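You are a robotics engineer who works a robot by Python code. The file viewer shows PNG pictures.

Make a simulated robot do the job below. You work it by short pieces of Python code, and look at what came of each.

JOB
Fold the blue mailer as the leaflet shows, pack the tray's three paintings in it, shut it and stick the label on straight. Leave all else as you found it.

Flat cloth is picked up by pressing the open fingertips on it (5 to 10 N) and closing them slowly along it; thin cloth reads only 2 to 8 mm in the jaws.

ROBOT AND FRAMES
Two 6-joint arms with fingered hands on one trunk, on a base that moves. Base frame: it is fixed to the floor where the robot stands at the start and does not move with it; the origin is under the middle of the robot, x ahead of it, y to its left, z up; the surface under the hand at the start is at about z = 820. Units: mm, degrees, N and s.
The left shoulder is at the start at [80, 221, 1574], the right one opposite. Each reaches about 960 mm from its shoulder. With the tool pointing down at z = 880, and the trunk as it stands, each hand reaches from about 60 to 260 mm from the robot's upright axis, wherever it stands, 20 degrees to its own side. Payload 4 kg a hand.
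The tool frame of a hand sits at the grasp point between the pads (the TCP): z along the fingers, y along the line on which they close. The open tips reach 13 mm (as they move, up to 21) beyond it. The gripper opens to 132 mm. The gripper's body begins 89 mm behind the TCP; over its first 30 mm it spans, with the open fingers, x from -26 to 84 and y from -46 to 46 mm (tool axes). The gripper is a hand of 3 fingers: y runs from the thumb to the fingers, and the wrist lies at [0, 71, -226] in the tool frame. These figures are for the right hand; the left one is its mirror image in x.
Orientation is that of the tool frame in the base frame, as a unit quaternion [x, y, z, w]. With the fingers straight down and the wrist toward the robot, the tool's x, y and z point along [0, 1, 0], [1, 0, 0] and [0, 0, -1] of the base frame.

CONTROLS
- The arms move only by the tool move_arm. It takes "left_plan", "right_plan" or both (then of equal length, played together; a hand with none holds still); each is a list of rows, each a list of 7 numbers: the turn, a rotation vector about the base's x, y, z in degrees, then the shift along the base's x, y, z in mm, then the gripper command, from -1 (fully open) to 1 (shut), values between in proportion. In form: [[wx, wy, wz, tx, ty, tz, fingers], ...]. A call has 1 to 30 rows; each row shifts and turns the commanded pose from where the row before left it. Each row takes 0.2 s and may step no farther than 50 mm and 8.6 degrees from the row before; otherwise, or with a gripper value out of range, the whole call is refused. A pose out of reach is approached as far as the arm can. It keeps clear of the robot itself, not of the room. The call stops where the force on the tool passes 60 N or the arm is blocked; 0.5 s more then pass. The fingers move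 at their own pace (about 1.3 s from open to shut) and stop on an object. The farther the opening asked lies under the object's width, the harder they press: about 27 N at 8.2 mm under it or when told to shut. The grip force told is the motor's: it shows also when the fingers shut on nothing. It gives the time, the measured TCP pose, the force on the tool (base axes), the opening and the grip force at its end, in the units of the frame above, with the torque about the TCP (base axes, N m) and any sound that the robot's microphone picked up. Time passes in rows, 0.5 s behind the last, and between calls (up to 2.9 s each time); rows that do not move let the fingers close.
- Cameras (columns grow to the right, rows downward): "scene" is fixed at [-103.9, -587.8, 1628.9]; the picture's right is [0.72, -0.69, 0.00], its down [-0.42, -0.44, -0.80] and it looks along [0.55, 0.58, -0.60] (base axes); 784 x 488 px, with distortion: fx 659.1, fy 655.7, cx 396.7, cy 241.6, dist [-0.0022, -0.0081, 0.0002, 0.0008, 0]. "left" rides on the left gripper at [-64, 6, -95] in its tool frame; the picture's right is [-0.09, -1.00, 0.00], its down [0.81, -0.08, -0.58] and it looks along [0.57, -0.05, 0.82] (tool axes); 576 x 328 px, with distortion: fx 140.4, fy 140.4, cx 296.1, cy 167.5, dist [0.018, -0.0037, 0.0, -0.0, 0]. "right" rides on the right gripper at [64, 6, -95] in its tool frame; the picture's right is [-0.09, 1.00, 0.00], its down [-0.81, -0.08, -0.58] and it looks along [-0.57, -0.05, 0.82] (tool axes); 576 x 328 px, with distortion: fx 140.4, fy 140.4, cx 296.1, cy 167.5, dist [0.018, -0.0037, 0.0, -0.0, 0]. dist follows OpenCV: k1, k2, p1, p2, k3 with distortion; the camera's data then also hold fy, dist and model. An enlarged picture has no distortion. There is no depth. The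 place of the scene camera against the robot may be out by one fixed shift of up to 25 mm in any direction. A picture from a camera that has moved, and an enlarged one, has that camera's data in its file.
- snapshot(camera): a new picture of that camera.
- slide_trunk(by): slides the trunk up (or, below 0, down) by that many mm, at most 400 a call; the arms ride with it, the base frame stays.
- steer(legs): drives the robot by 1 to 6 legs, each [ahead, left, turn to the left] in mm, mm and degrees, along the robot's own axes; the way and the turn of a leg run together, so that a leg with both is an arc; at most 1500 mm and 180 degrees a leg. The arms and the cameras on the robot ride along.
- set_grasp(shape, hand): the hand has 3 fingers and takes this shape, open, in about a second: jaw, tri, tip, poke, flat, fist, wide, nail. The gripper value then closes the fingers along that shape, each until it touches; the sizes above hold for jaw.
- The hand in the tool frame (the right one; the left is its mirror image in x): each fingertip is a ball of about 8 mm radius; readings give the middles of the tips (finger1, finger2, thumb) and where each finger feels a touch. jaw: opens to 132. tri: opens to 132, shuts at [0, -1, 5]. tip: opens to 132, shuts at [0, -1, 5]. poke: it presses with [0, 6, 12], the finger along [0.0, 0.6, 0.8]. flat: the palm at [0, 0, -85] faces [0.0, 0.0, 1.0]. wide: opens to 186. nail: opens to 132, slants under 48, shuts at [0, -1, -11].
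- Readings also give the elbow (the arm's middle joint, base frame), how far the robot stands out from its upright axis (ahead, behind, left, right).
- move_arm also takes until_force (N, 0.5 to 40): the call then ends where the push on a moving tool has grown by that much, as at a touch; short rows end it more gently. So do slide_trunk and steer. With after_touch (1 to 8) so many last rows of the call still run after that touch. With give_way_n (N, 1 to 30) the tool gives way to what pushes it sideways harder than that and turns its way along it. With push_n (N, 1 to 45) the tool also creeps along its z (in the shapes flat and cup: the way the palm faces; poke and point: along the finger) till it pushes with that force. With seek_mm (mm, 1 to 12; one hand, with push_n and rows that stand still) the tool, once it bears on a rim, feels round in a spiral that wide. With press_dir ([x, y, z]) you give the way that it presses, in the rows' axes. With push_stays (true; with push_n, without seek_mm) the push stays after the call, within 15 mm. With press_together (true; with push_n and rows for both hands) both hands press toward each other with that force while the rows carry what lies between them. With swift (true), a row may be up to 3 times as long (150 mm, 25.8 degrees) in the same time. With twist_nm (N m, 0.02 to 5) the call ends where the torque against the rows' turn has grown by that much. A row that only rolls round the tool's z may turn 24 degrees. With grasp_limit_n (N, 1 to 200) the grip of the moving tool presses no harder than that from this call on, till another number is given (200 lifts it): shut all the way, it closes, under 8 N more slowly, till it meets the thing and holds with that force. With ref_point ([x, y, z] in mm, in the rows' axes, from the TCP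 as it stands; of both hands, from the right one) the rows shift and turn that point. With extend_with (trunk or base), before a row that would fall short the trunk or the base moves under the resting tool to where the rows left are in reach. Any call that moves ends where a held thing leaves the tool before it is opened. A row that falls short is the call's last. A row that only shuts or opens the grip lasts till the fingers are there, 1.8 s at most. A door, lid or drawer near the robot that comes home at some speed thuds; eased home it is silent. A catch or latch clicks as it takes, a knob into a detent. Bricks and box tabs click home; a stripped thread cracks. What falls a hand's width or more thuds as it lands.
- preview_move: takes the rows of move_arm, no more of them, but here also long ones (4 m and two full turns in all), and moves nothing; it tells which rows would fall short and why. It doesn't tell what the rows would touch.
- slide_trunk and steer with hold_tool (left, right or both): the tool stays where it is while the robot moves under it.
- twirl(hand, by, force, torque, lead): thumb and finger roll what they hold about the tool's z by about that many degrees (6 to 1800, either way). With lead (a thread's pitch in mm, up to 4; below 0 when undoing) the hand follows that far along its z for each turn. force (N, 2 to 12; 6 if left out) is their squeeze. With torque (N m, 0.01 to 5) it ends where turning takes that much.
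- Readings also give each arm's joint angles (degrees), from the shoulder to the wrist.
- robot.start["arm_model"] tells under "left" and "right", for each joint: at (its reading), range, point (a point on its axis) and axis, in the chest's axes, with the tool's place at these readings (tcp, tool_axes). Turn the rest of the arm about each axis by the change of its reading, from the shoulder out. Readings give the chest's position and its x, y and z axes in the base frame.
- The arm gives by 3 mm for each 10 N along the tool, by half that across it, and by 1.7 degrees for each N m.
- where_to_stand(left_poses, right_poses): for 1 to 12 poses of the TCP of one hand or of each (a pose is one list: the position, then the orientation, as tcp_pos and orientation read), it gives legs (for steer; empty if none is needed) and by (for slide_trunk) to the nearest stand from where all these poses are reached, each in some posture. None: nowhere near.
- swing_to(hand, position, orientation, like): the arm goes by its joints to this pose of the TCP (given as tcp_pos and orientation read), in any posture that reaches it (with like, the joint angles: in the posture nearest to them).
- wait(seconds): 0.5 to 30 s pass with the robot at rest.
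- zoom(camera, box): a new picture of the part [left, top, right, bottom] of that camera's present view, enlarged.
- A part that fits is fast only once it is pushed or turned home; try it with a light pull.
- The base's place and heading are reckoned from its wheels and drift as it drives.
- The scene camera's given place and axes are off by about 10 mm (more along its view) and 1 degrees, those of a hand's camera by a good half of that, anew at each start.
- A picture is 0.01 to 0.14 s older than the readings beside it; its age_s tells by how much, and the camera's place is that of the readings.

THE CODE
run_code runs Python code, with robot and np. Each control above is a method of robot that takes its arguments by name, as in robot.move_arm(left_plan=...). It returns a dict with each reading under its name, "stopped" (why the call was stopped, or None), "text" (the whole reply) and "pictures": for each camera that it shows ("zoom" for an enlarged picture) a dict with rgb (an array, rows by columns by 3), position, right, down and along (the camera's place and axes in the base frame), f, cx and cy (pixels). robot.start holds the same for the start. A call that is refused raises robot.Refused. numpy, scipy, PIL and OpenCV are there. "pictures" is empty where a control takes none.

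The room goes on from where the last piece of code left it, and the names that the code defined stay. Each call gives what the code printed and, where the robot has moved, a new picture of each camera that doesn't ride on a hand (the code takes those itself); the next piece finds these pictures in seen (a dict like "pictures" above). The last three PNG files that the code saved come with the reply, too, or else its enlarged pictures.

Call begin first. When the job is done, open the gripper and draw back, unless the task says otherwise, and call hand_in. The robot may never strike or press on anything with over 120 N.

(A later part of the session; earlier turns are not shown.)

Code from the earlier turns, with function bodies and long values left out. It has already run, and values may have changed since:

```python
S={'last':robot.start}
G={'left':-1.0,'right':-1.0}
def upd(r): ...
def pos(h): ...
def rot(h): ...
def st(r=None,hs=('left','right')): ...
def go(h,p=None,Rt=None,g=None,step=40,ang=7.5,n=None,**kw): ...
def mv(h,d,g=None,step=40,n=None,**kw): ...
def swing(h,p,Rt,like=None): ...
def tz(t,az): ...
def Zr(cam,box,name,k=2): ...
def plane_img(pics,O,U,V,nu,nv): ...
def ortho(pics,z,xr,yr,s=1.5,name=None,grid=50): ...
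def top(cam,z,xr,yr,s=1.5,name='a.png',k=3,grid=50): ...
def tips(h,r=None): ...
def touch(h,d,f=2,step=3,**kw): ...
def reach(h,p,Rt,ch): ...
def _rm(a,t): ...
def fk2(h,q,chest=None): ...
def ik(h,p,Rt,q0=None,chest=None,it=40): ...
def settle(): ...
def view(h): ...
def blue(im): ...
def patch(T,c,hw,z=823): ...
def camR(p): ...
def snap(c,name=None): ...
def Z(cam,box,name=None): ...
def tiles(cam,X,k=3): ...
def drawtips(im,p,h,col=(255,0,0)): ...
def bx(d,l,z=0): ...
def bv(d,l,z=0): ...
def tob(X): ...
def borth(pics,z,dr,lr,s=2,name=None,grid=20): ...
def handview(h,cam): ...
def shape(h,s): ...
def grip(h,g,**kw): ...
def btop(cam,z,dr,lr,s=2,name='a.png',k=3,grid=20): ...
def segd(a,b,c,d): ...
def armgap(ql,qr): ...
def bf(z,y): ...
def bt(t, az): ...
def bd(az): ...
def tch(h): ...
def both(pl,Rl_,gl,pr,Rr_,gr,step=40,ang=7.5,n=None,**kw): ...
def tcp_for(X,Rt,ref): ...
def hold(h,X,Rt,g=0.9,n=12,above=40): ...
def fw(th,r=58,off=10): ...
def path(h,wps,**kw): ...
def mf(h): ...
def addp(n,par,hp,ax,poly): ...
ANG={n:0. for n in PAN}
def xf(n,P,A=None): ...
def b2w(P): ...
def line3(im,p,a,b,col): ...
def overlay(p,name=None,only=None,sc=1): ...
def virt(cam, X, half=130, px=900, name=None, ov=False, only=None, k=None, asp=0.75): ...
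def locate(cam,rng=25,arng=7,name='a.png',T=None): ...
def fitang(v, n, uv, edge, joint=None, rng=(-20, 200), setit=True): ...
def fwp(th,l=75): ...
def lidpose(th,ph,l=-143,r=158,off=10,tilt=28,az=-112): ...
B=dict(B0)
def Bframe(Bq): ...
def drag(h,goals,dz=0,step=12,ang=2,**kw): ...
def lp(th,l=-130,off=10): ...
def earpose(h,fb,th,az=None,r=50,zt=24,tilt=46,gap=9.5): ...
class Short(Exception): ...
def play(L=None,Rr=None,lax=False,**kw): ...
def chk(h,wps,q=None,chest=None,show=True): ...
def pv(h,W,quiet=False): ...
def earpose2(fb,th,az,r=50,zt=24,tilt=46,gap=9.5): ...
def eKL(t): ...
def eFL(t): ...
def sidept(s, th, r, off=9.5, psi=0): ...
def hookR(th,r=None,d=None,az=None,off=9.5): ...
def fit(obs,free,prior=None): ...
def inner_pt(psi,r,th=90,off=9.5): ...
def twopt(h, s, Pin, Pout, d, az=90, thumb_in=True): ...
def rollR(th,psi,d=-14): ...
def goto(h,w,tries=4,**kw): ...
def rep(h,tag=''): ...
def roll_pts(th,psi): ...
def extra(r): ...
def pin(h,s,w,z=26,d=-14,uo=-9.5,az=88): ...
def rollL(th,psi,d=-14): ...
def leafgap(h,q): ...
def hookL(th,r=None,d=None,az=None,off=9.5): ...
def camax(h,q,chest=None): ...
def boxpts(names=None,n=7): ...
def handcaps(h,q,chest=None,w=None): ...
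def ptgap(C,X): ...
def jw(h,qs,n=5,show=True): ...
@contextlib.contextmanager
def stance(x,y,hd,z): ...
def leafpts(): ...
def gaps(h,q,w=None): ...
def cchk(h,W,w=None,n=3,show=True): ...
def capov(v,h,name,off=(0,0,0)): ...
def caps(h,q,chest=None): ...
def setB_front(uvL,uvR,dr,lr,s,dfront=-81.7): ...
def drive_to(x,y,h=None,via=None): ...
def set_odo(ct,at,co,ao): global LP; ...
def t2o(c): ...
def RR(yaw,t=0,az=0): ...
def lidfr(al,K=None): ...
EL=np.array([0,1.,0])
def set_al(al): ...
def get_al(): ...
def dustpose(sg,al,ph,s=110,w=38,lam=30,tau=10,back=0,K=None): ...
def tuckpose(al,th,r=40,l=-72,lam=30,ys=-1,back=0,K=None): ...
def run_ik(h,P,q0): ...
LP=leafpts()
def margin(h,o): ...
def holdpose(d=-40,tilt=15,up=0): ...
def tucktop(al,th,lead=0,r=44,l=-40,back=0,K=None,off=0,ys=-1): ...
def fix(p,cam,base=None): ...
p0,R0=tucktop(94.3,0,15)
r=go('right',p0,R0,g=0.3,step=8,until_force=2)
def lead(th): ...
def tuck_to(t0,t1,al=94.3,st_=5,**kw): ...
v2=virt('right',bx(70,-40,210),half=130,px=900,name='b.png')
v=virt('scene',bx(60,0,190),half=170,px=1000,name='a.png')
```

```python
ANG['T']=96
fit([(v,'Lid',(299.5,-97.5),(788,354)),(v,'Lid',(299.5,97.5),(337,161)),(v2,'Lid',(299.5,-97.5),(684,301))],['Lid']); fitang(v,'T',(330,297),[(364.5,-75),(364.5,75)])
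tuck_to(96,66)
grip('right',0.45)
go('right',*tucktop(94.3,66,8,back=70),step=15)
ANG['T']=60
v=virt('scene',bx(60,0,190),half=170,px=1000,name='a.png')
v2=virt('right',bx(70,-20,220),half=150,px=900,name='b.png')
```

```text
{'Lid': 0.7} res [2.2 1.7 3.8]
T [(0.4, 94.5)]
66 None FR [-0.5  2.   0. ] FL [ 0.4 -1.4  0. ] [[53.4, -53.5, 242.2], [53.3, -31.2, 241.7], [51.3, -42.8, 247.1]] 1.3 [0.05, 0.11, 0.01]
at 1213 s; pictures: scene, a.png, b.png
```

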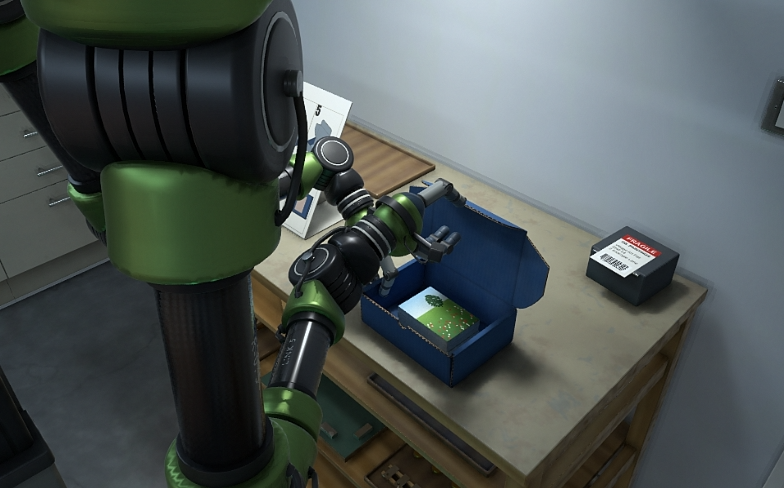

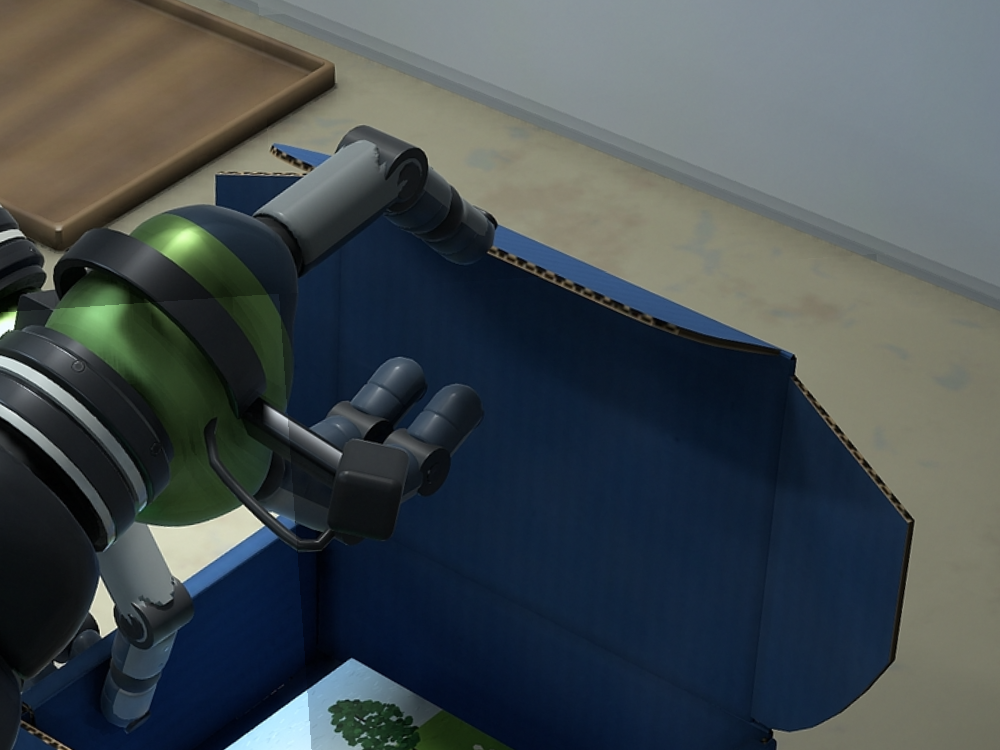

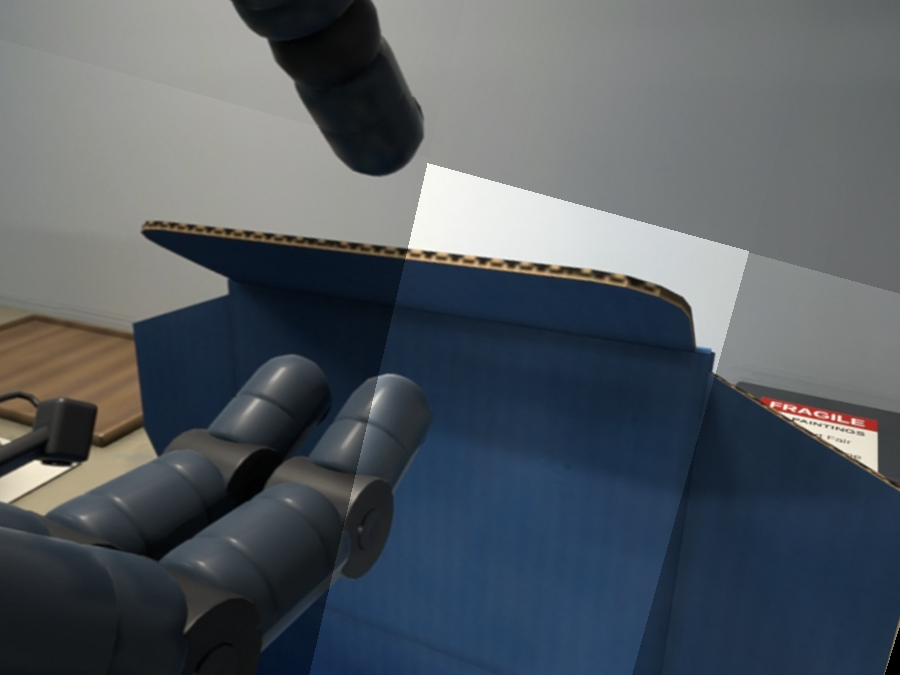

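```python
fit([(v,'Lid',(299.5,-97.5),(792,355)),(v2,'Lid',(299.5,-97.5),(712,351)),(v2,'Lid',(299.5,97.5),(229,280)),(v,'DR',(270,-159.5),(912,521)),(v,'DL',(270,159.5),(216,174)),(v2,'DL',(270,159.5),(134,323))],['Lid','DR','DL']); fitang(v2,'T',(400,253),[(364.5,-75),(364.5,75)]); print(get_al())
mv('right',bv(-45,-30,15))
grip('left',0.45); go('left',*holdpose(up=70),step=20)
upd(robot.slide_trunk(by=1581-S['last']['chest position'][2])); settle(); st()
def dustpose(sg,al,ph,lead=0,s=109,w=40,lam=31,tau=0,back=0,K=None):
    H,u,n=lidfr(al,K); f=np.radians(ph); P=H+u*s+sg*97.5*EL+(sg*EL*np.cos(f)+n*np.sin(f))*w
    f=np.radians(ph+lead); wd=sg*EL*np.cos(f)+n*np.sin(f); o=-n*np.cos(f)+sg*EL*np.sin(f)
    z0=-(u*np.cos(np.radians(lam))+wd*np.sin(np.radians(lam))); z=z0*np.cos(np.radians(tau))+o*np.sin(np.radians(tau))
    return bx(*(P-5*z-z0*back)),bf(z,o)
seqD=[(94,10,22,14,50),(94,10,22,4,0),(94,25,12,3,0),(94,45,5,1,0),(92,70,0,0,0),(88,95,0,0,0),(75,95,0,0,0),(62,95,0,0,0),(52,95,0,0,0),(43,95,0,0,0),(34,95,0,0,0)]
oo={}
for h,sg in (('left',1),('right',-1)):
    oo[h]=run_ik(h,[dustpose(sg,a,f,ld,tau=ta,back=bk) for a,f,ld,ta,bk in seqD],[5,30,0,50,30*sg,-100,20*sg])
for sq,(ql,el),(qr,er) in zip(seqD,oo['left'],oo['right']): print(sq,ql.round().astype(int).tolist(),round(el,1),qr.round().astype(int).tolist(),round(er,1),armgap(ql,qr),ptgap(caps('left',ql),LP))
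```

```text
{'Lid': -0.0, 'DR': 13.0, 'DL': 1.8} res [1.2 2.8 3.5 1.2 0.8 2.5]
T [(0.5, 63.0)]
93.53503092628519
left [ 464.4   91.  1038.9] y [0.06, 0.96, -0.26] z [-0.01, -0.26, -0.96] F [-0.5, -0.7, 0.0] w 36.0 g 0.0 J [3.1, 7.0, 0.0, 93.8, 56.1, -98.8, 96.8]
right [ 429.5 -101.6 1198. ] y [-0.35, 0.02, -0.94] z [0.94, -0.06, -0.35] F [0.1, 0.5, -0.1] w 36.7 g 0.0 J [-40.9, -24.9, 0.0, 118.9, -115.1, -43.1, -74.0]
t 1220.4 stopped None []
(94, 10, 22, 14, 50) [5, 19, 0, 79, 40, -111, 32] 0.0 [6, 19, 0, 80, 40, -111, 31] 0.0 (245, 'cam', 'cam') (166, 'wrist')
(94, 10, 22, 4, 0) [4, 29, 0, 56, 42, -109, 24] 0.0 [6, 28, 0, 57, 42, -109, 24] 0.0 (224, 'cam', 'cam') (111, 'wrist')
(94, 25, 12, 3, 0) [4, 25, 0, 62, 44, -108, 30] 0.0 [6, 25, 0, 63, 44, -108, 30] 0.0 (220, 'cam', 'cam') (122, 'wrist')
(94, 45, 5, 1, 0) [3, 19, 0, 72, 48, -101, 43] 0.0 [5, 18, 0, 73, 48, -102, 42] 0.0 (211, 'cam', 'cam') (148, 'wrist')
(92, 70, 0, 0, 0) [-1, 9, 0, 85, 48, -85, 60] 0.0 [0, 8, 0, 86, 48, -86, 59] 0.0 (172, 'palm', 'palm') (206, 'wrist')
(88, 95, 0, 0, 0) [-11, 0, 0, 94, 37, -58, 84] 0.0 [-9, 0, 0, 95, 37, -59, 83] 0.0 (82, 'palm', 'palm') (280, 'wrist')
(75, 95, 0, 0, 0) [-13, -8, 0, 95, 44, -41, 69] 0.0 [-11, -9, 0, 96, 45, -42, 67] 0.0 (82, 'palm', 'palm') (305, 'palm')
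(62, 95, 0, 0, 0) [-15, -13, 0, 89, 69, -26, 36] 0.0 [-13, -14, 0, 90, 70, -27, 35] 0.0 (82, 'palm', 'palm') (311, 'palm')
(52, 95, 0, 0, 0) [-17, -14, 0, 80, 112, -23, -13] 0.0 [-15, -14, 0, 80, 110, -24, -12] 0.0 (82, 'palm', 'palm') (310, 'palm')
(43, 95, 0, 0, 0) [-18, -11, 0, 67, 142, -33, -49] 0.0 [-16, -12, 0, 67, 140, -34, -47] 0.0 (82, 'palm', 'palm') (307, 'palm')
(34, 95, 0, 0, 0) [-19, -4, 0, 47, 156, -50, -68] 0.0 [-17, -5, 0, 48, 154, -50, -67] 0.0 (82, 'palm', 'palm') (291, 'wrist')
at 1220 s; pictures: scene
```

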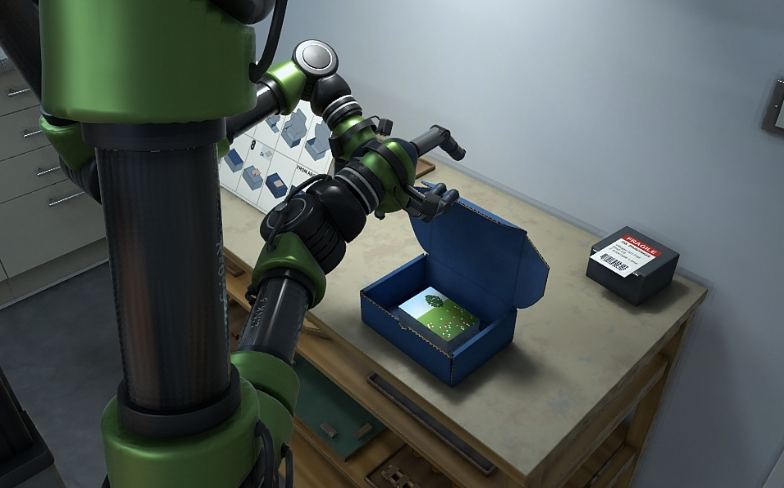

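```python
qL=oo['left'][0][0]; qR=oo['right'][0][0]
WR=jw('right',[[-10,-5,0,118,-50,-70,-40],[6,15,0,100,30,-108,25],qR],n=4)
WL=jw('left',[[5,14,0,98,45,-108,50],qL],n=3)
print(pv('right',WR),pv('left',WL))
```

```text
[ 464. -142. 1196.] [ 0.9 -0.1 -0.4] (511, 'tips') (108, 'f')
[ 497. -182. 1196.] [ 0.9 -0.  -0.4] (518, 'tips') (104, 'f')
[ 526. -221. 1200.] [ 0.9 -0.  -0.4] (540, 'tips') (122, 'f')
[ 551. -261. 1209.] [ 0.9 -0.1 -0.3] (579, 'tips') (159, 'f')
[ 573. -264. 1181.] [ 0.9 -0.1 -0.3] (594, 'tips') (124, 'cam')
[ 587. -261. 1156.] [ 0.9 -0.1 -0.4] (572, 'cam') (116, 'cam')
[ 592. -249. 1141.] [ 0.8 -0.  -0.6] (567, 'cam') (102, 'th')
[ 585. -231. 1143.] [ 0.7  0.1 -0.7] (558, 'tips') (93, 'th')
[ 581. -223. 1117.] [ 0.6  0.1 -0.8] (549, 'tips') (74, 'th')
[ 575. -215. 1093.] [ 0.6  0.2 -0.8] (539, 'tips') (52, 'th')
[ 566. -207. 1070.] [ 0.5  0.2 -0.8] (530, 'tips') (33, 'th')
[ 557. -199. 1050.] [ 0.4  0.3 -0.9] (522, 'tips') (25, 'th')
[ 502.  106. 1062.] [ 0.2 -0.2 -1. ] (214, 'tips') (47, 'th')
[ 539.  117. 1089.] [ 0.4 -0.2 -0.9] (197, 'tips') (37, 'th')
[ 571.  124. 1121.] [ 0.5 -0.2 -0.8] (192, 'tips') (57, 'th')
[ 576.  124. 1097.] [ 0.5 -0.3 -0.8] (191, 'tips') (44, 'th')
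[ 578.  122. 1073.] [ 0.4 -0.3 -0.8] (191, 'wrist') (39, 'th')
[ 577.  121. 1050.] [ 0.4 -0.3 -0.9] (171, 'wrist') (28, 'f')
every row is in reach
every row is in reach
True True
at 1220 s; pictures: scene
```

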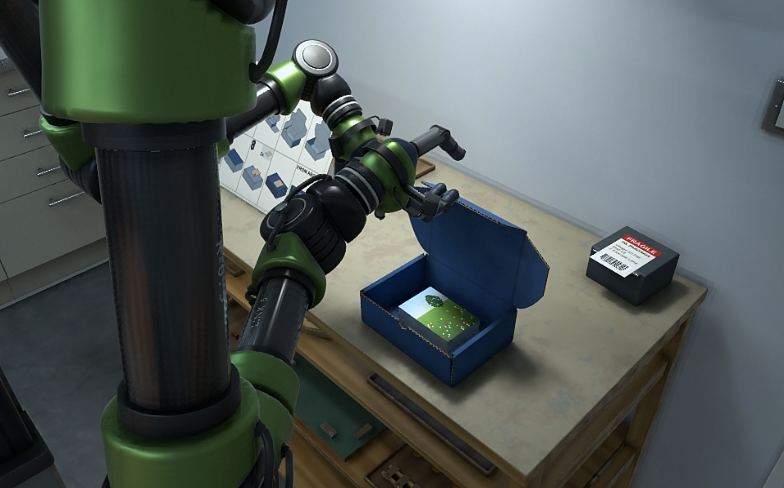

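```python
for W_,h in ((WR,'right'),(WL,'left')):
    W_=[(p,Rt,0.2,None) for p,Rt,_,_ in W_]
    for i in range(0,len(W_),4): path(h,W_[i:i+4],step=30,ang=6)
def two(poses,g=None,step=8,ang=4,**kw):
    # poses: list of ((pl,Rl),(pr,Rr)); one or more rows each, played together
    L=[];Rr=[]; cur={h:(pos(h),rot(h)) for h in('left','right')}
    for pl,pr in poses:
        n=1
        for h,(p,Rt) in (('left',pl),('right',pr)):
            n=max(n,int(np.ceil(np.linalg.norm(p-cur[h][0])/step)),int(np.ceil(np.degrees((Rt*cur[h][1].inv()).magnitude())/ang)))
        for h,(p,Rt),rows in (('left',pl,L),('right',pr,Rr)):
            w=np.degrees((Rt*cur[h][1].inv()).as_rotvec())/n; t=(p-cur[h][0])/n
            rows+=[[*map(float,w),*map(float,t),float(G[h] if g is None else g)]]*n; cur[h]=(p,Rt)
    assert len(L)<=30,len(L)
    return play(L=L,Rr=Rr,**kw)
def D2(al,ph,ld=0,**kw): return (dustpose(1,al,ph,ld,**kw),dustpose(-1,al,ph,ld,**kw))
def rep2(tag=''):
    for h in ('left','right'): print(tag,h,'F',mf(h),'w',S['last'][h+'_grip_width'],'touch',tch(h),'T',S['last'][h+'_wrist_torque'])
r=two([D2(93.6,9,22,tau=10,back=25),D2(93.6,9,22,tau=4)],g=0.2,until_force=2); print(r['stopped']); rep2()
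v=virt('scene',bx(70,0,190),half=200,px=1000,name='a.png',ov=True,only=['Lid','T','DL','DR'])
vl=virt('left',bx(80,135,180),half=90,px=700,name='b.png',ov=True,only=['Lid','T','DL'])
vr=virt('right',bx(80,-135,180),half=90,px=700,name='c.png',ov=True,only=['Lid','T','DR'])
```

```text
None
 left F [-0.2 -0.2  0.1] w 51.8 touch None T [0.01, -0.01, -0.01]
 right F [ 0.2  0.5 -0.2] w 52.1 touch None T [0.01, -0.01, 0.03]
at 1241 s; pictures: scene, a.png, b.png, c.png
```

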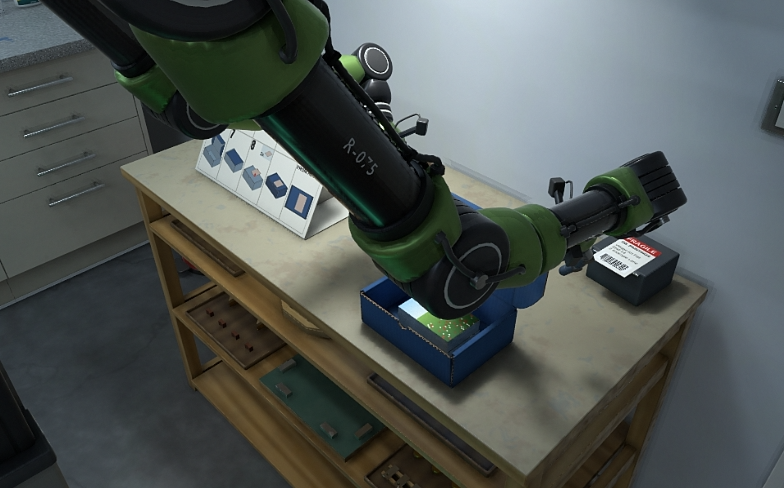

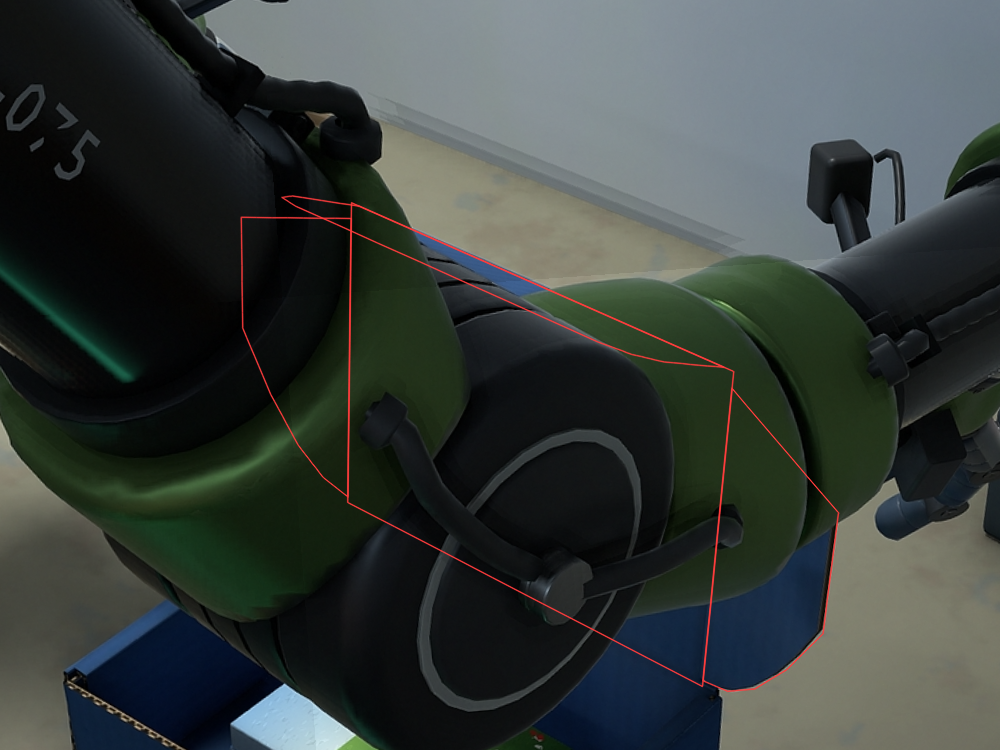

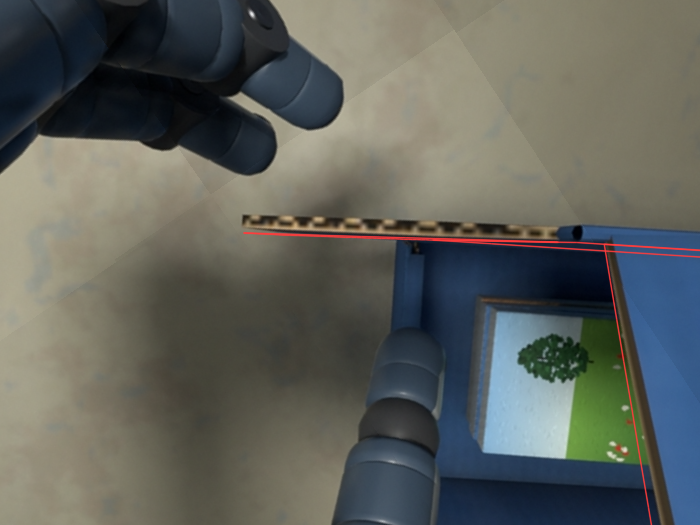

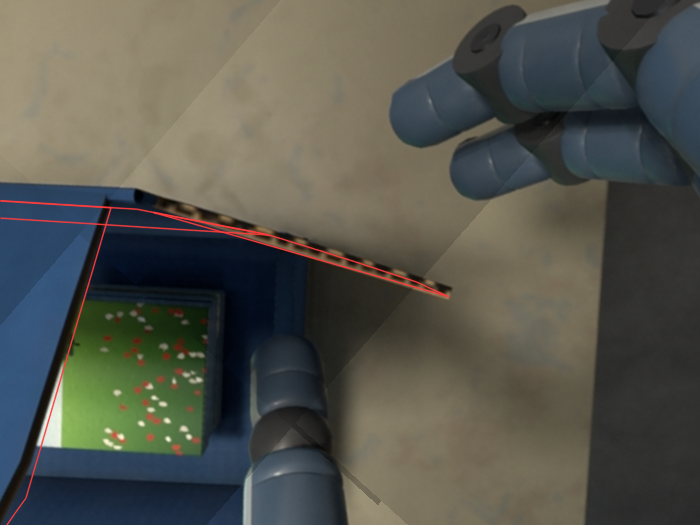

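```python
play(L=[[0]*6+[1.0]],Rr=[[0]*6+[1.0]],grasp_limit_n=22); play(L=[[0]*6+[1.0]]*2,Rr=[[0]*6+[1.0]]*2); rep2('closed')
r=two([D2(93.6,17,17,tau=4),D2(93.6,25,12,tau=3)],step=4); print(r['stopped']); rep2('25')
r=two([D2(93.6,35,8,tau=2),D2(93.6,45,5,tau=1)],step=4); print(r['stopped']); rep2('45')
ANG.update(DL=45,DR=45)
vl=virt('left',bx(70,120,180),half=90,px=700,name='b.png',ov=True,only=['Lid','T','DL'])
vr=virt('right',bx(70,-120,180),half=90,px=700,name='c.png',ov=True,only=['Lid','T','DR'])
```

```text
closed left F [-0.4 -2.7 -0.3] w 3.8 touch [[87.6, 129.7, 185.7], [83.5, 151.0, 174.8], [82.9, 134.4, 180.7]] T [-0.01, -0.01, -0.06]
closed right F [-0.1  2.9 -0.2] w 4.7 touch [[82.9, -132.4, 189.7], [78.0, -150.3, 177.0], [79.3, -136.8, 183.9]] T [-0.05, -0.01, 0.08]
None
25 left F [ 0.4  3.9 -1.2] w 3.9 touch [[75.3, 128.8, 188.9], [69.3, 147.8, 178.6], [70.2, 131.5, 184.1]] T [0.05, 0.02, -0.03]
25 right F [-0.1 -3.6  0.1] w 4.6 touch [[75.9, -126.2, 189.8], [66.3, -143.2, 177.5], [69.1, -132.2, 183.9]] T [0.0, -0.03, 0.02]
None
45 left F [ 0.2  4.8 -0.6] w 4.1 touch [[65.0, 120.1, 188.3], [53.9, 138.8, 176.5], [60.3, 124.7, 183.5]] T [0.04, 0.01, -0.01]
45 right F [ 0.1 -5.2  0.1] w 4.0 touch [[68.6, -121.8, 191.5], [52.5, -134.1, 180.5], [57.9, -126.1, 185.3]] T [0.01, 0.03, -0.08]
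at 1250 s; pictures: scene, b.png, c.png
```

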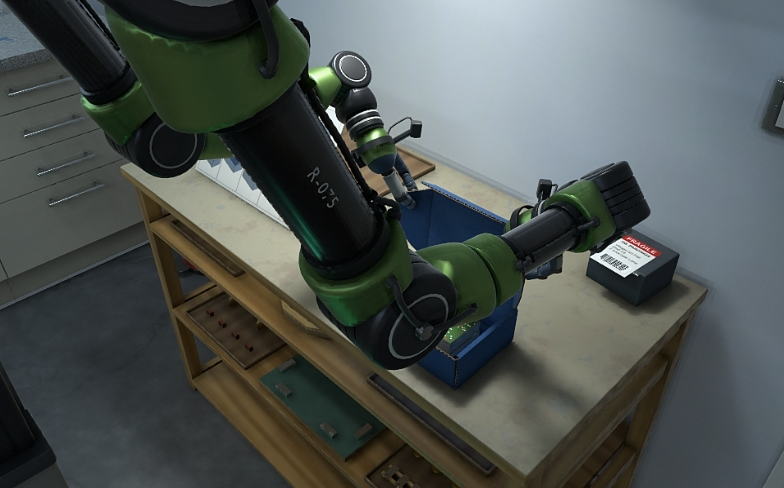

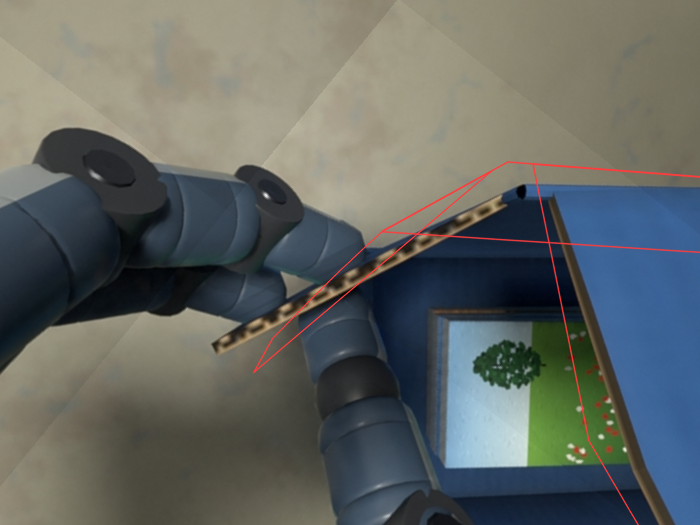

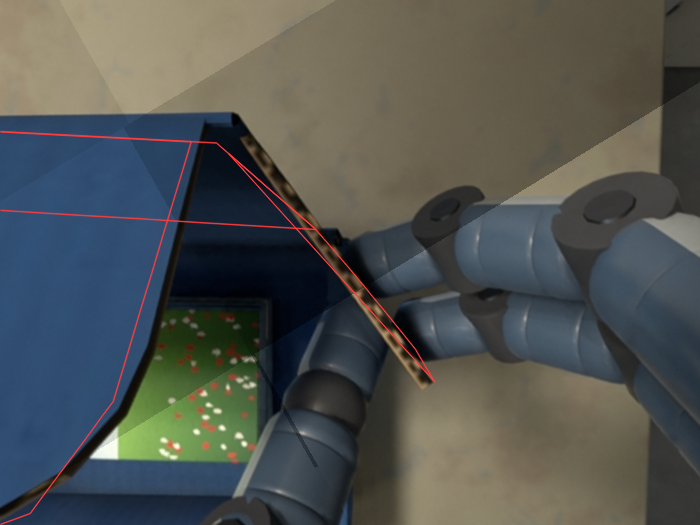

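```python
Tl=btop('left',74,(-120,120),(-140,140),s=3.5,name='a.png',k=3,grid=20)
Tr=btop('right',74,(-120,120),(-140,140),s=3.5,name='b.png',k=3,grid=20)
```

```text
at 1250 s; pictures: a.png, b.png
```

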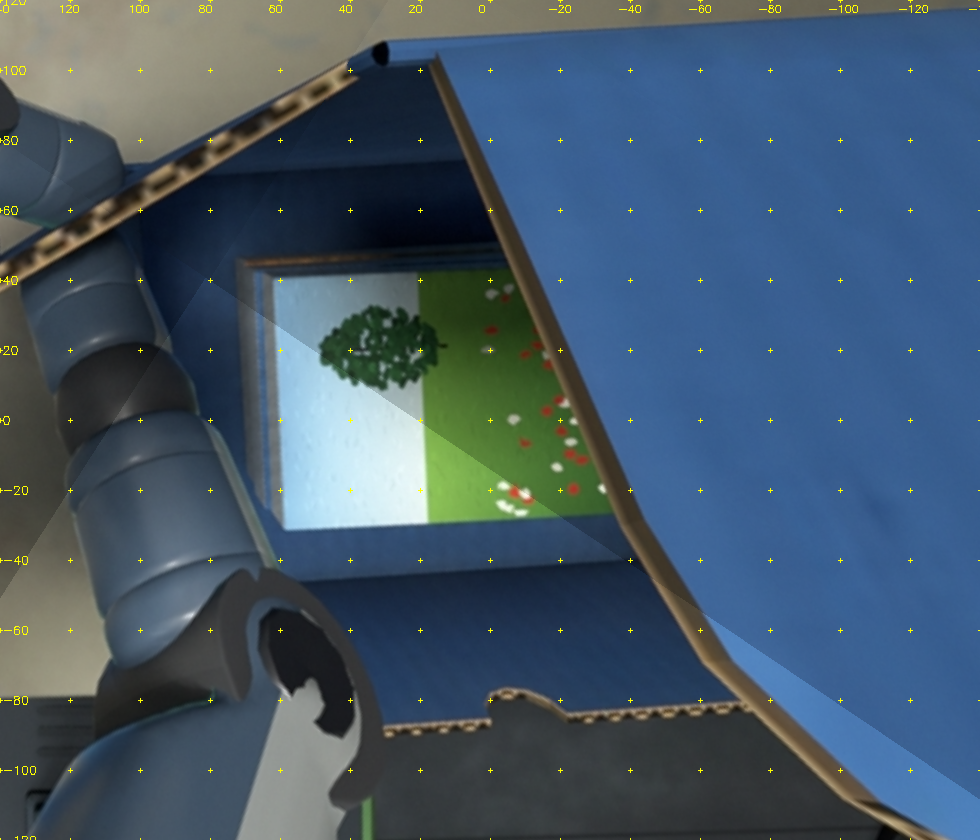

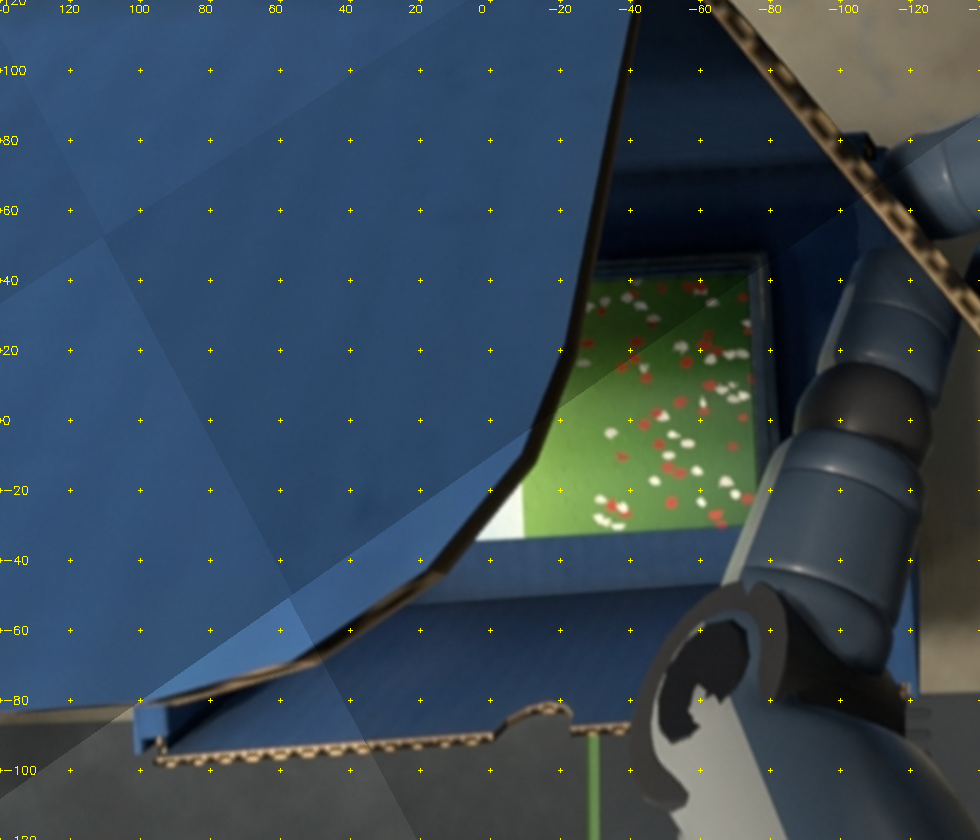

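```python
B['c']=bx(-6,-6.1)[:2]; B['a']+=3.8
ANG.update(DL=30,DR=55)
fit([(vl,'Lid',(299.5,97.5),(521,190)),(vl,'DL',(270,159.5),(215,348)),(vr,'Lid',(299.5,-97.5),(234,118)),(vr,'DR',(270,-159.5),(426,385))],['Lid','DL','DR']); print(get_al())
def dstate(h,al=None):
    sg=1 if h=='left' else -1; al=get_al() if al is None else al
    H,u,n=lidfr(al); P=tob(pos(h)+rot(h).apply([0,0,5]))-H
    a=sg*P[1]-97.5; b=P@n
    return dict(s=round(float(P@u),1),w=round(float(np.hypot(a,b)),1),ph=round(float(np.degrees(np.arctan2(b,a))),1))
sl,sr=dstate('left'),dstate('right'); print(sl,sr)
al=get_al()
def DD(al,pl,pr,ds=0,ldl=0,ldr=0,tau=0,**kw): return (dustpose(1,al,pl,ldl,s=sl['s']-ds,w=sl['w'],tau=tau,**kw),dustpose(-1,al,pr,ldr,s=sr['s']-ds,w=sr['w'],tau=tau,**kw))
r=two([DD(al,sl['ph'],sr['ph'],3,ldl=46-sl['ph'],ldr=54-sr['ph'],tau=1)],step=1); print(r['stopped']); rep2('press')
```

```text
{'Lid': -2.1, 'DL': 26.4, 'DR': 53.1} res [3.7 1.  3.3 2.7]
95.57461183521265
{'s': 108.0, 'w': 35.4, 'ph': 30.3} {'s': 108.5, 'w': 43.7, 'ph': 50.2}
None
press left F [-0.5  5.9  0.8] w 4.1 touch [[78.0, 123.2, 185.6], [68.9, 142.9, 175.0], [74.0, 128.7, 182.7]] T [0.03, -0.01, 0.02]
press right F [-1.  -4.   5.5] w 4.0 touch [[66.2, -119.9, 187.7], [50.6, -131.0, 178.1], [56.5, -123.6, 183.8]] T [0.0, -0.01, -0.02]
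at 1251 s; pictures: scene
```

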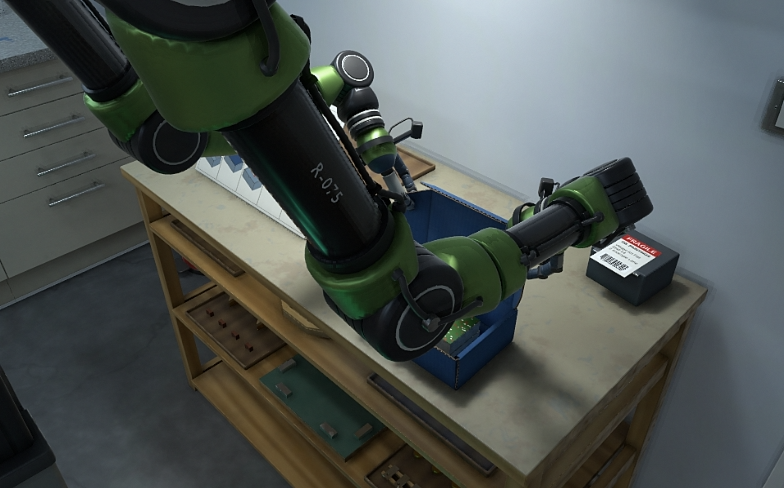

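```python
sl['s']-=2.5; sl['w']=36.5; sr['w']=43
r=two([DD(al,sl['ph'],sr['ph'],4.5,ldl=46-sl['ph'],ldr=54-sr['ph'],tau=1)],step=1); rep2('press')
r=two([DD(al,p,52,4.5,ldl=ld,ldr=2,tau=1) for p,ld in ((38,10),(46,6),(54,2))],step=2.5); print(r['stopped']); rep2('54')
ANG.update(DL=54,DR=52)
vl=virt('left',bx(70,115,180),half=90,px=700,name='b.png',ov=True,only=['Lid','T','DL'])
vr=virt('right',bx(70,-115,180),half=90,px=700,name='c.png',ov=True,only=['Lid','T','DR'])
```

```text
press left F [-0.7  6.7  5. ] w 4.1 touch [[81.0, 123.4, 184.0], [69.1, 140.7, 173.8], [73.8, 127.3, 180.9]] T [0.0, -0.03, 0.02]
press right F [-1.  -3.4  7.3] w 4.0 touch [[64.2, -118.2, 187.6], [47.5, -130.2, 177.7], [55.8, -122.0, 183.4]] T [0.02, -0.03, 0.0]
None
54 left F [1.7 7.2 5.6] w 4.1 touch [[67.5, 114.1, 180.6], [50.1, 125.4, 172.9], [57.6, 118.8, 179.2]] T [-0.07, -0.11, 0.15]
54 right F [-2.7 -4.7  7.7] w 4.5 touch [[63.2, -118.8, 186.5], [47.4, -131.0, 174.8], [54.2, -121.9, 180.8]] T [0.05, -0.1, -0.02]
at 1256 s; pictures: scene, b.png, c.png
```

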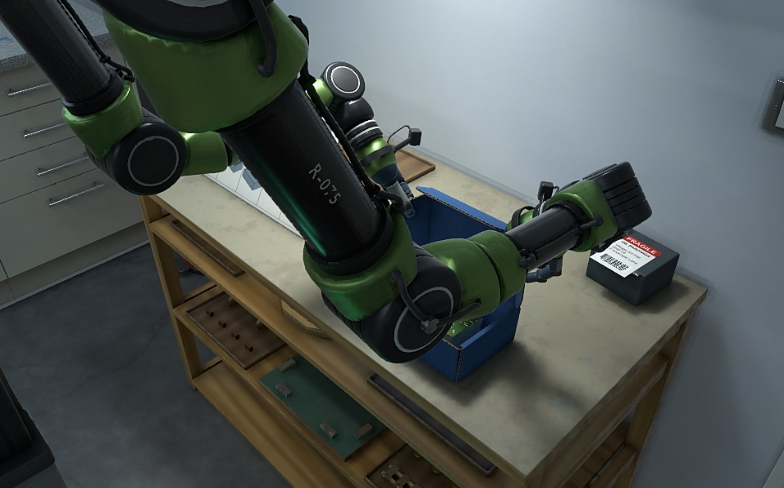

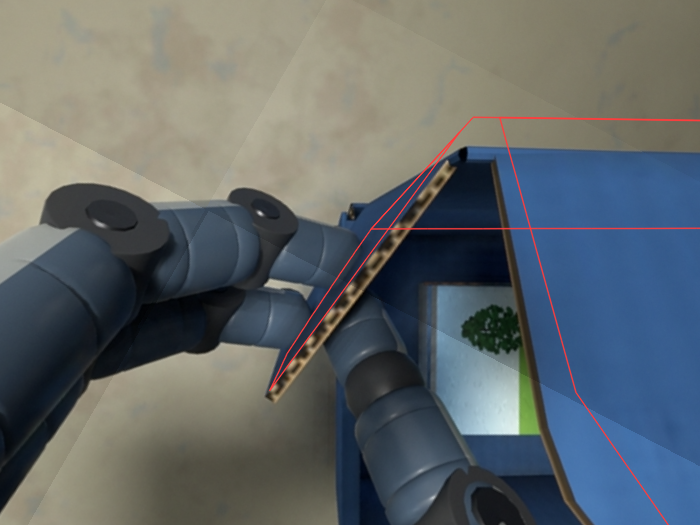

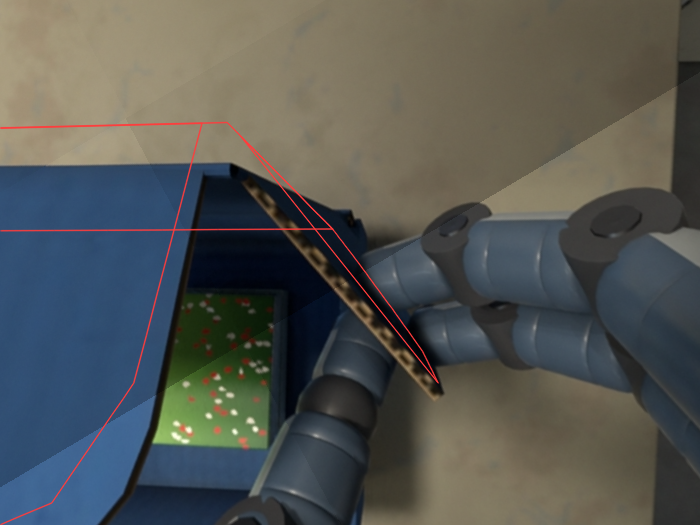

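```python
fit([(vl,'K',(148,106),(350,210)),(vr,'K',(148,-106),(353,214)),(vl,'Lid',(299.5,97.5),(463,152)),(vl,'DL',(270,159.5),(270,396)),(vr,'Lid',(299.5,-97.5),(234,168)),(vr,'DR',(270,-159.5),(438,393))],['x','y','a','Lid','DL','DR']); al=get_al(); print(al)
sl,sr=dstate('left'),dstate('right'); print(sl,sr)
r=two([DD(al-f*2,sl['ph']+(75-sl['ph'])*f,sr['ph']+(75-sr['ph'])*f,-1.5,ldl=2,ldr=2) for f in (.25,.5,.75,1)],step=3); print(r['stopped']); rep2('75')
ANG.update(DL=75,DR=75); set_al(al-2)
vl=virt('left',bx(65,105,180),half=100,px=800,name='b.png',ov=True,only=['Lid','K','DL'])
vr=virt('right',bx(65,-105,180),half=100,px=800,name='c.png',ov=True,only=['Lid','K','DR'])
```

```text
{'x': 498.9, 'y': -39.7, 'a': -0.3, 'Lid': 3.5, 'DL': 54.3, 'DR': 50.2} res [1.3 1.6 1.6 0.2 1.5 0.6]
90.04345230880774
{'s': 103.0, 'w': 37.2, 'ph': 57.3} {'s': 106.7, 'w': 41.9, 'ph': 49.2}
None
75 left F [-0.7  5.3  5.8] w 4.1 touch [[51.5, 105.0, 181.2], [32.3, 111.2, 169.3], [41.7, 105.8, 176.1]] T [-0.04, 0.0, 0.12]
75 right F [-2.2 -4.2  4.4] w 4.1 touch [[46.3, -105.9, 184.8], [27.8, -111.2, 171.1], [36.7, -105.5, 179.1]] T [0.08, 0.01, -0.06]
at 1260 s; pictures: scene, b.png, c.png
```

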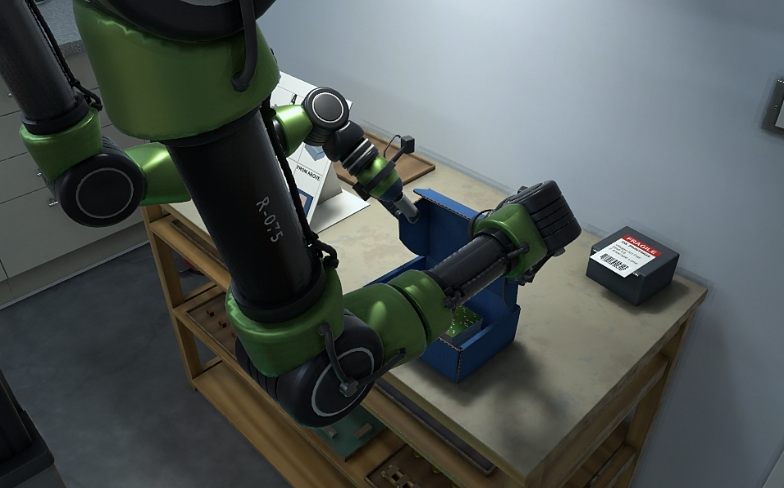

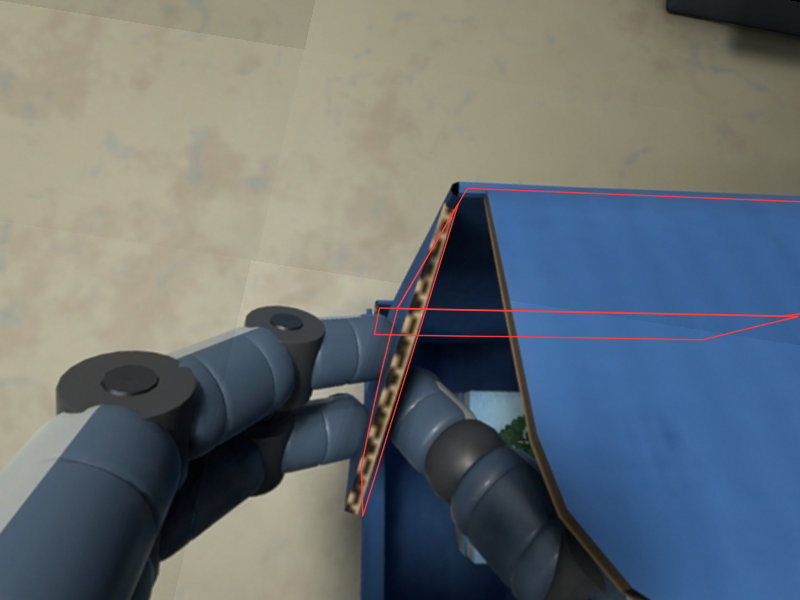

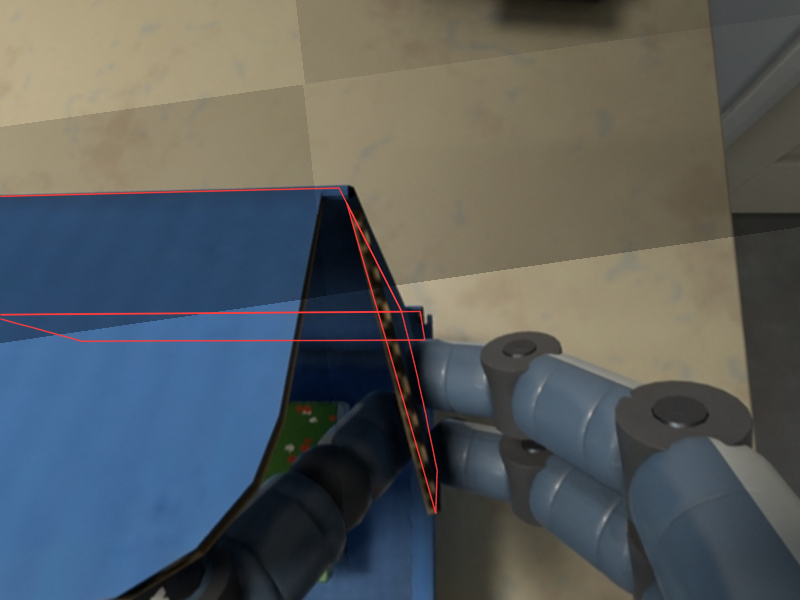

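```python
al=get_al(); sl,sr=dstate('left'),dstate('right'); print(al,sl,sr)
r=two([DD(al+(84-al)*f,sl['ph']+(96-sl['ph'])*f,sr['ph']+(96-sr['ph'])*f,-1.0) for f in (.25,.5,.75,1)],step=3); print(r['stopped']); rep2('96')
ANG.update(DL=96,DR=96); set_al(84)
vl=virt('left',bx(55,98,170),half=100,px=800,name='b.png',ov=True,only=['Lid','SL','DL'])
vr=virt('right',bx(55,-98,170),half=100,px=800,name='c.png',ov=True,only=['Lid','SR','DR'])
print(S['last']['left_joint angles'],S['last']['right_joint angles'],S['last']['chest position'])
```

```text
88.04345230880774 {'s': 103.3, 'w': 36.2, 'ph': 75.8} {'s': 105.9, 'w': 40.9, 'ph': 74.3}
None
96 left F [-1.1  5.5  4.4] w 4.1 touch [[43.2, 95.7, 179.7], [23.4, 94.4, 166.4], [34.3, 92.3, 173.0]] T [-0.05, 0.01, 0.14]
96 right F [-2.1 -3.7  4.6] w 4.5 touch [[38.3, -94.1, 183.8], [20.0, -92.3, 168.9], [29.1, -90.1, 175.6]] T [0.04, -0.01, -0.09]
[-14.0, -3.0, 0.0, 94.6, 34.1, -48.6, 86.6] [-8.0, -2.7, 0.0, 94.7, 41.5, -56.1, 74.8] [-48.5, 4.9, 1580.6]
at 1262 s; pictures: scene, b.png, c.png
```

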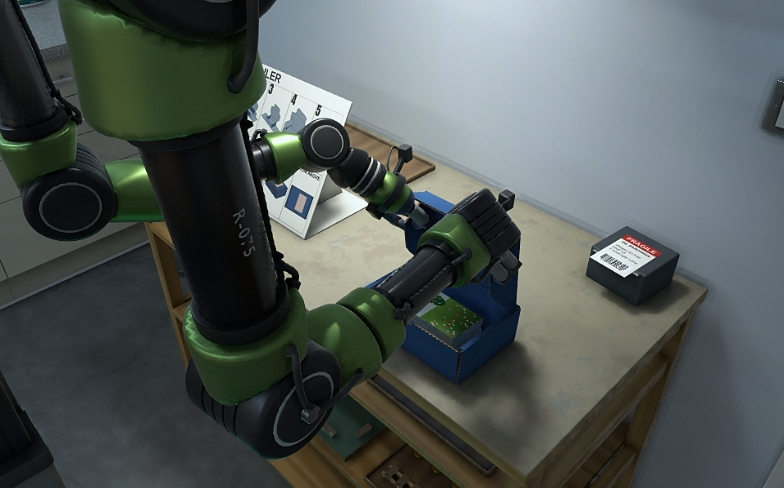

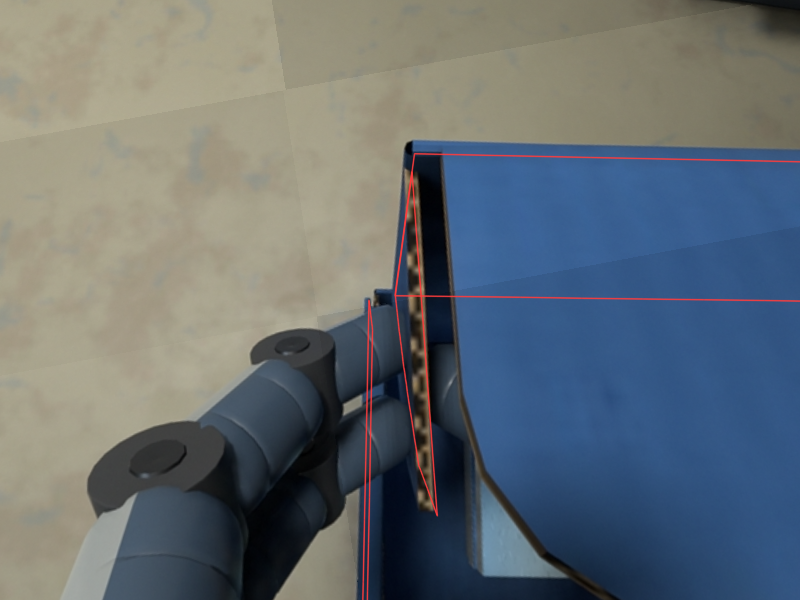

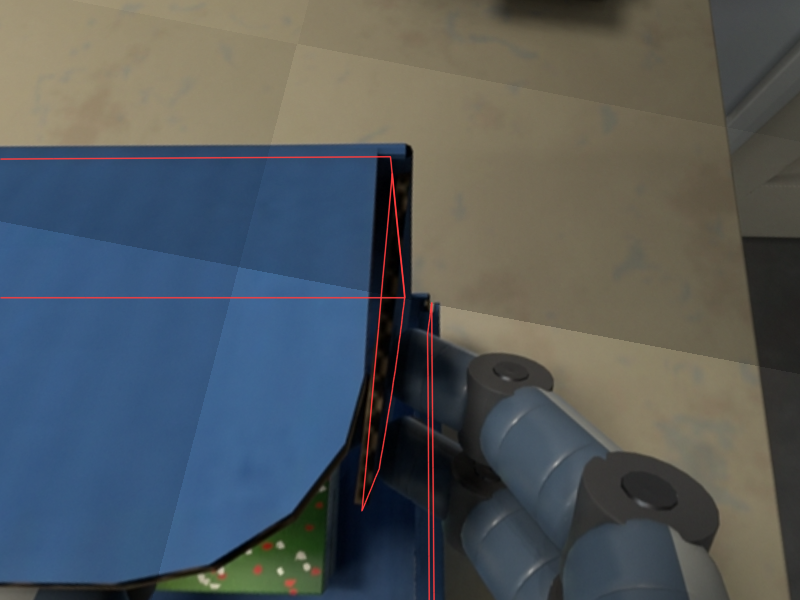

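```python
def LW(a): 
    ds=float(np.interp(a,[34,60,84],[-3.5,-3,-1])); return DD(a,96,95,ds)
als=[78,72,66,60,56,52,48,44,40,36,33]
for i,h in enumerate(('left','right')):
    o=run_ik(h,[LW(a)[i] for a in als],S['last'][h+'_joint angles'])
    print(h,[(a,*q[[1,3,4,5,6]].round().astype(int).tolist(),round(e)) for a,(q,e) in zip(als,o)])
r=two([LW(a) for a in (80,76,72)],step=4,ang=2); print(r['stopped']); rep2('72')
r=two([LW(a) for a in (68,64,61,58)],step=3,ang=1.5); print(r['stopped']); rep2('58')
set_al(58); ANG.update(DL=96,DR=95)
vl=virt('left',bx(30,98,130),half=110,px=800,name='b.png',ov=True,only=['Lid','SL','DL'])
vr=virt('right',bx(30,-98,130),half=110,px=800,name='c.png',ov=True,only=['Lid','SR','DR'])
v=virt('scene',bx(20,0,110),half=180,px=1000,name='a.png',ov=True,only=['Lid','T','DL','DR','SR'])
```

```text
left [(78, -6, 94, 37, -40, 80, 0), (72, -9, 93, 42, -32, 72, 0), (66, -12, 90, 52, -23, 58, 0), (60, -13, 86, 75, -16, 32, 0), (56, -13, 83, 101, -14, 3, 0), (52, -13, 79, 128, -16, -26, 0), (48, -12, 73, 146, -21, -46, 0), (44, -10, 67, 157, -28, -59, 0), (40, -8, 60, 163, -35, -67, 0), (36, -5, 51, 164, -44, -73, 15), (33, -1, 42, 164, -51, -77, 26)]
right [(78, -6, 94, 46, -50, 66, 0), (72, -9, 93, 53, -43, 56, 0), (66, -12, 91, 63, -37, 42, 0), (60, -13, 87, 78, -32, 23, 0), (56, -13, 83, 90, -31, 8, 0), (52, -13, 79, 103, -32, -7, 0), (48, -13, 74, 115, -34, -22, 0), (44, -11, 68, 126, -38, -35, 0), (40, -9, 61, 134, -43, -46, 0), (36, -6, 52, 140, -50, -56, 0), (33, -2, 43, 144, -56, -63, 0)]
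None
72 left F [-1.   4.3  3.6] w 4.0 touch [[19.4, 94.0, 170.1], [4.0, 93.2, 152.5], [12.4, 90.7, 161.6]] T [-0.02, 0.0, 0.07]
72 right F [-2.1 -2.8  2.8] w 4.6 touch [[13.4, -96.0, 171.4], [-1.4, -93.4, 153.4], [5.4, -91.9, 162.1]] T [0.06, -0.03, -0.05]
None
58 left F [-1.7  3.8  2.7] w 3.7 touch [[0.4, 97.7, 152.7], [-10.5, 97.5, 133.2], [-4.9, 93.4, 144.0]] T [-0.05, 0.0, 0.07]
58 right F [ 0.9 -3.2  0.4] w 3.4 touch [[-5.7, -96.3, 155.0], [-15.2, -92.2, 134.0], [-12.4, -91.9, 144.5]] T [0.09, 0.05, -0.03]
at 1269 s; pictures: scene, b.png, c.png, a.png
```

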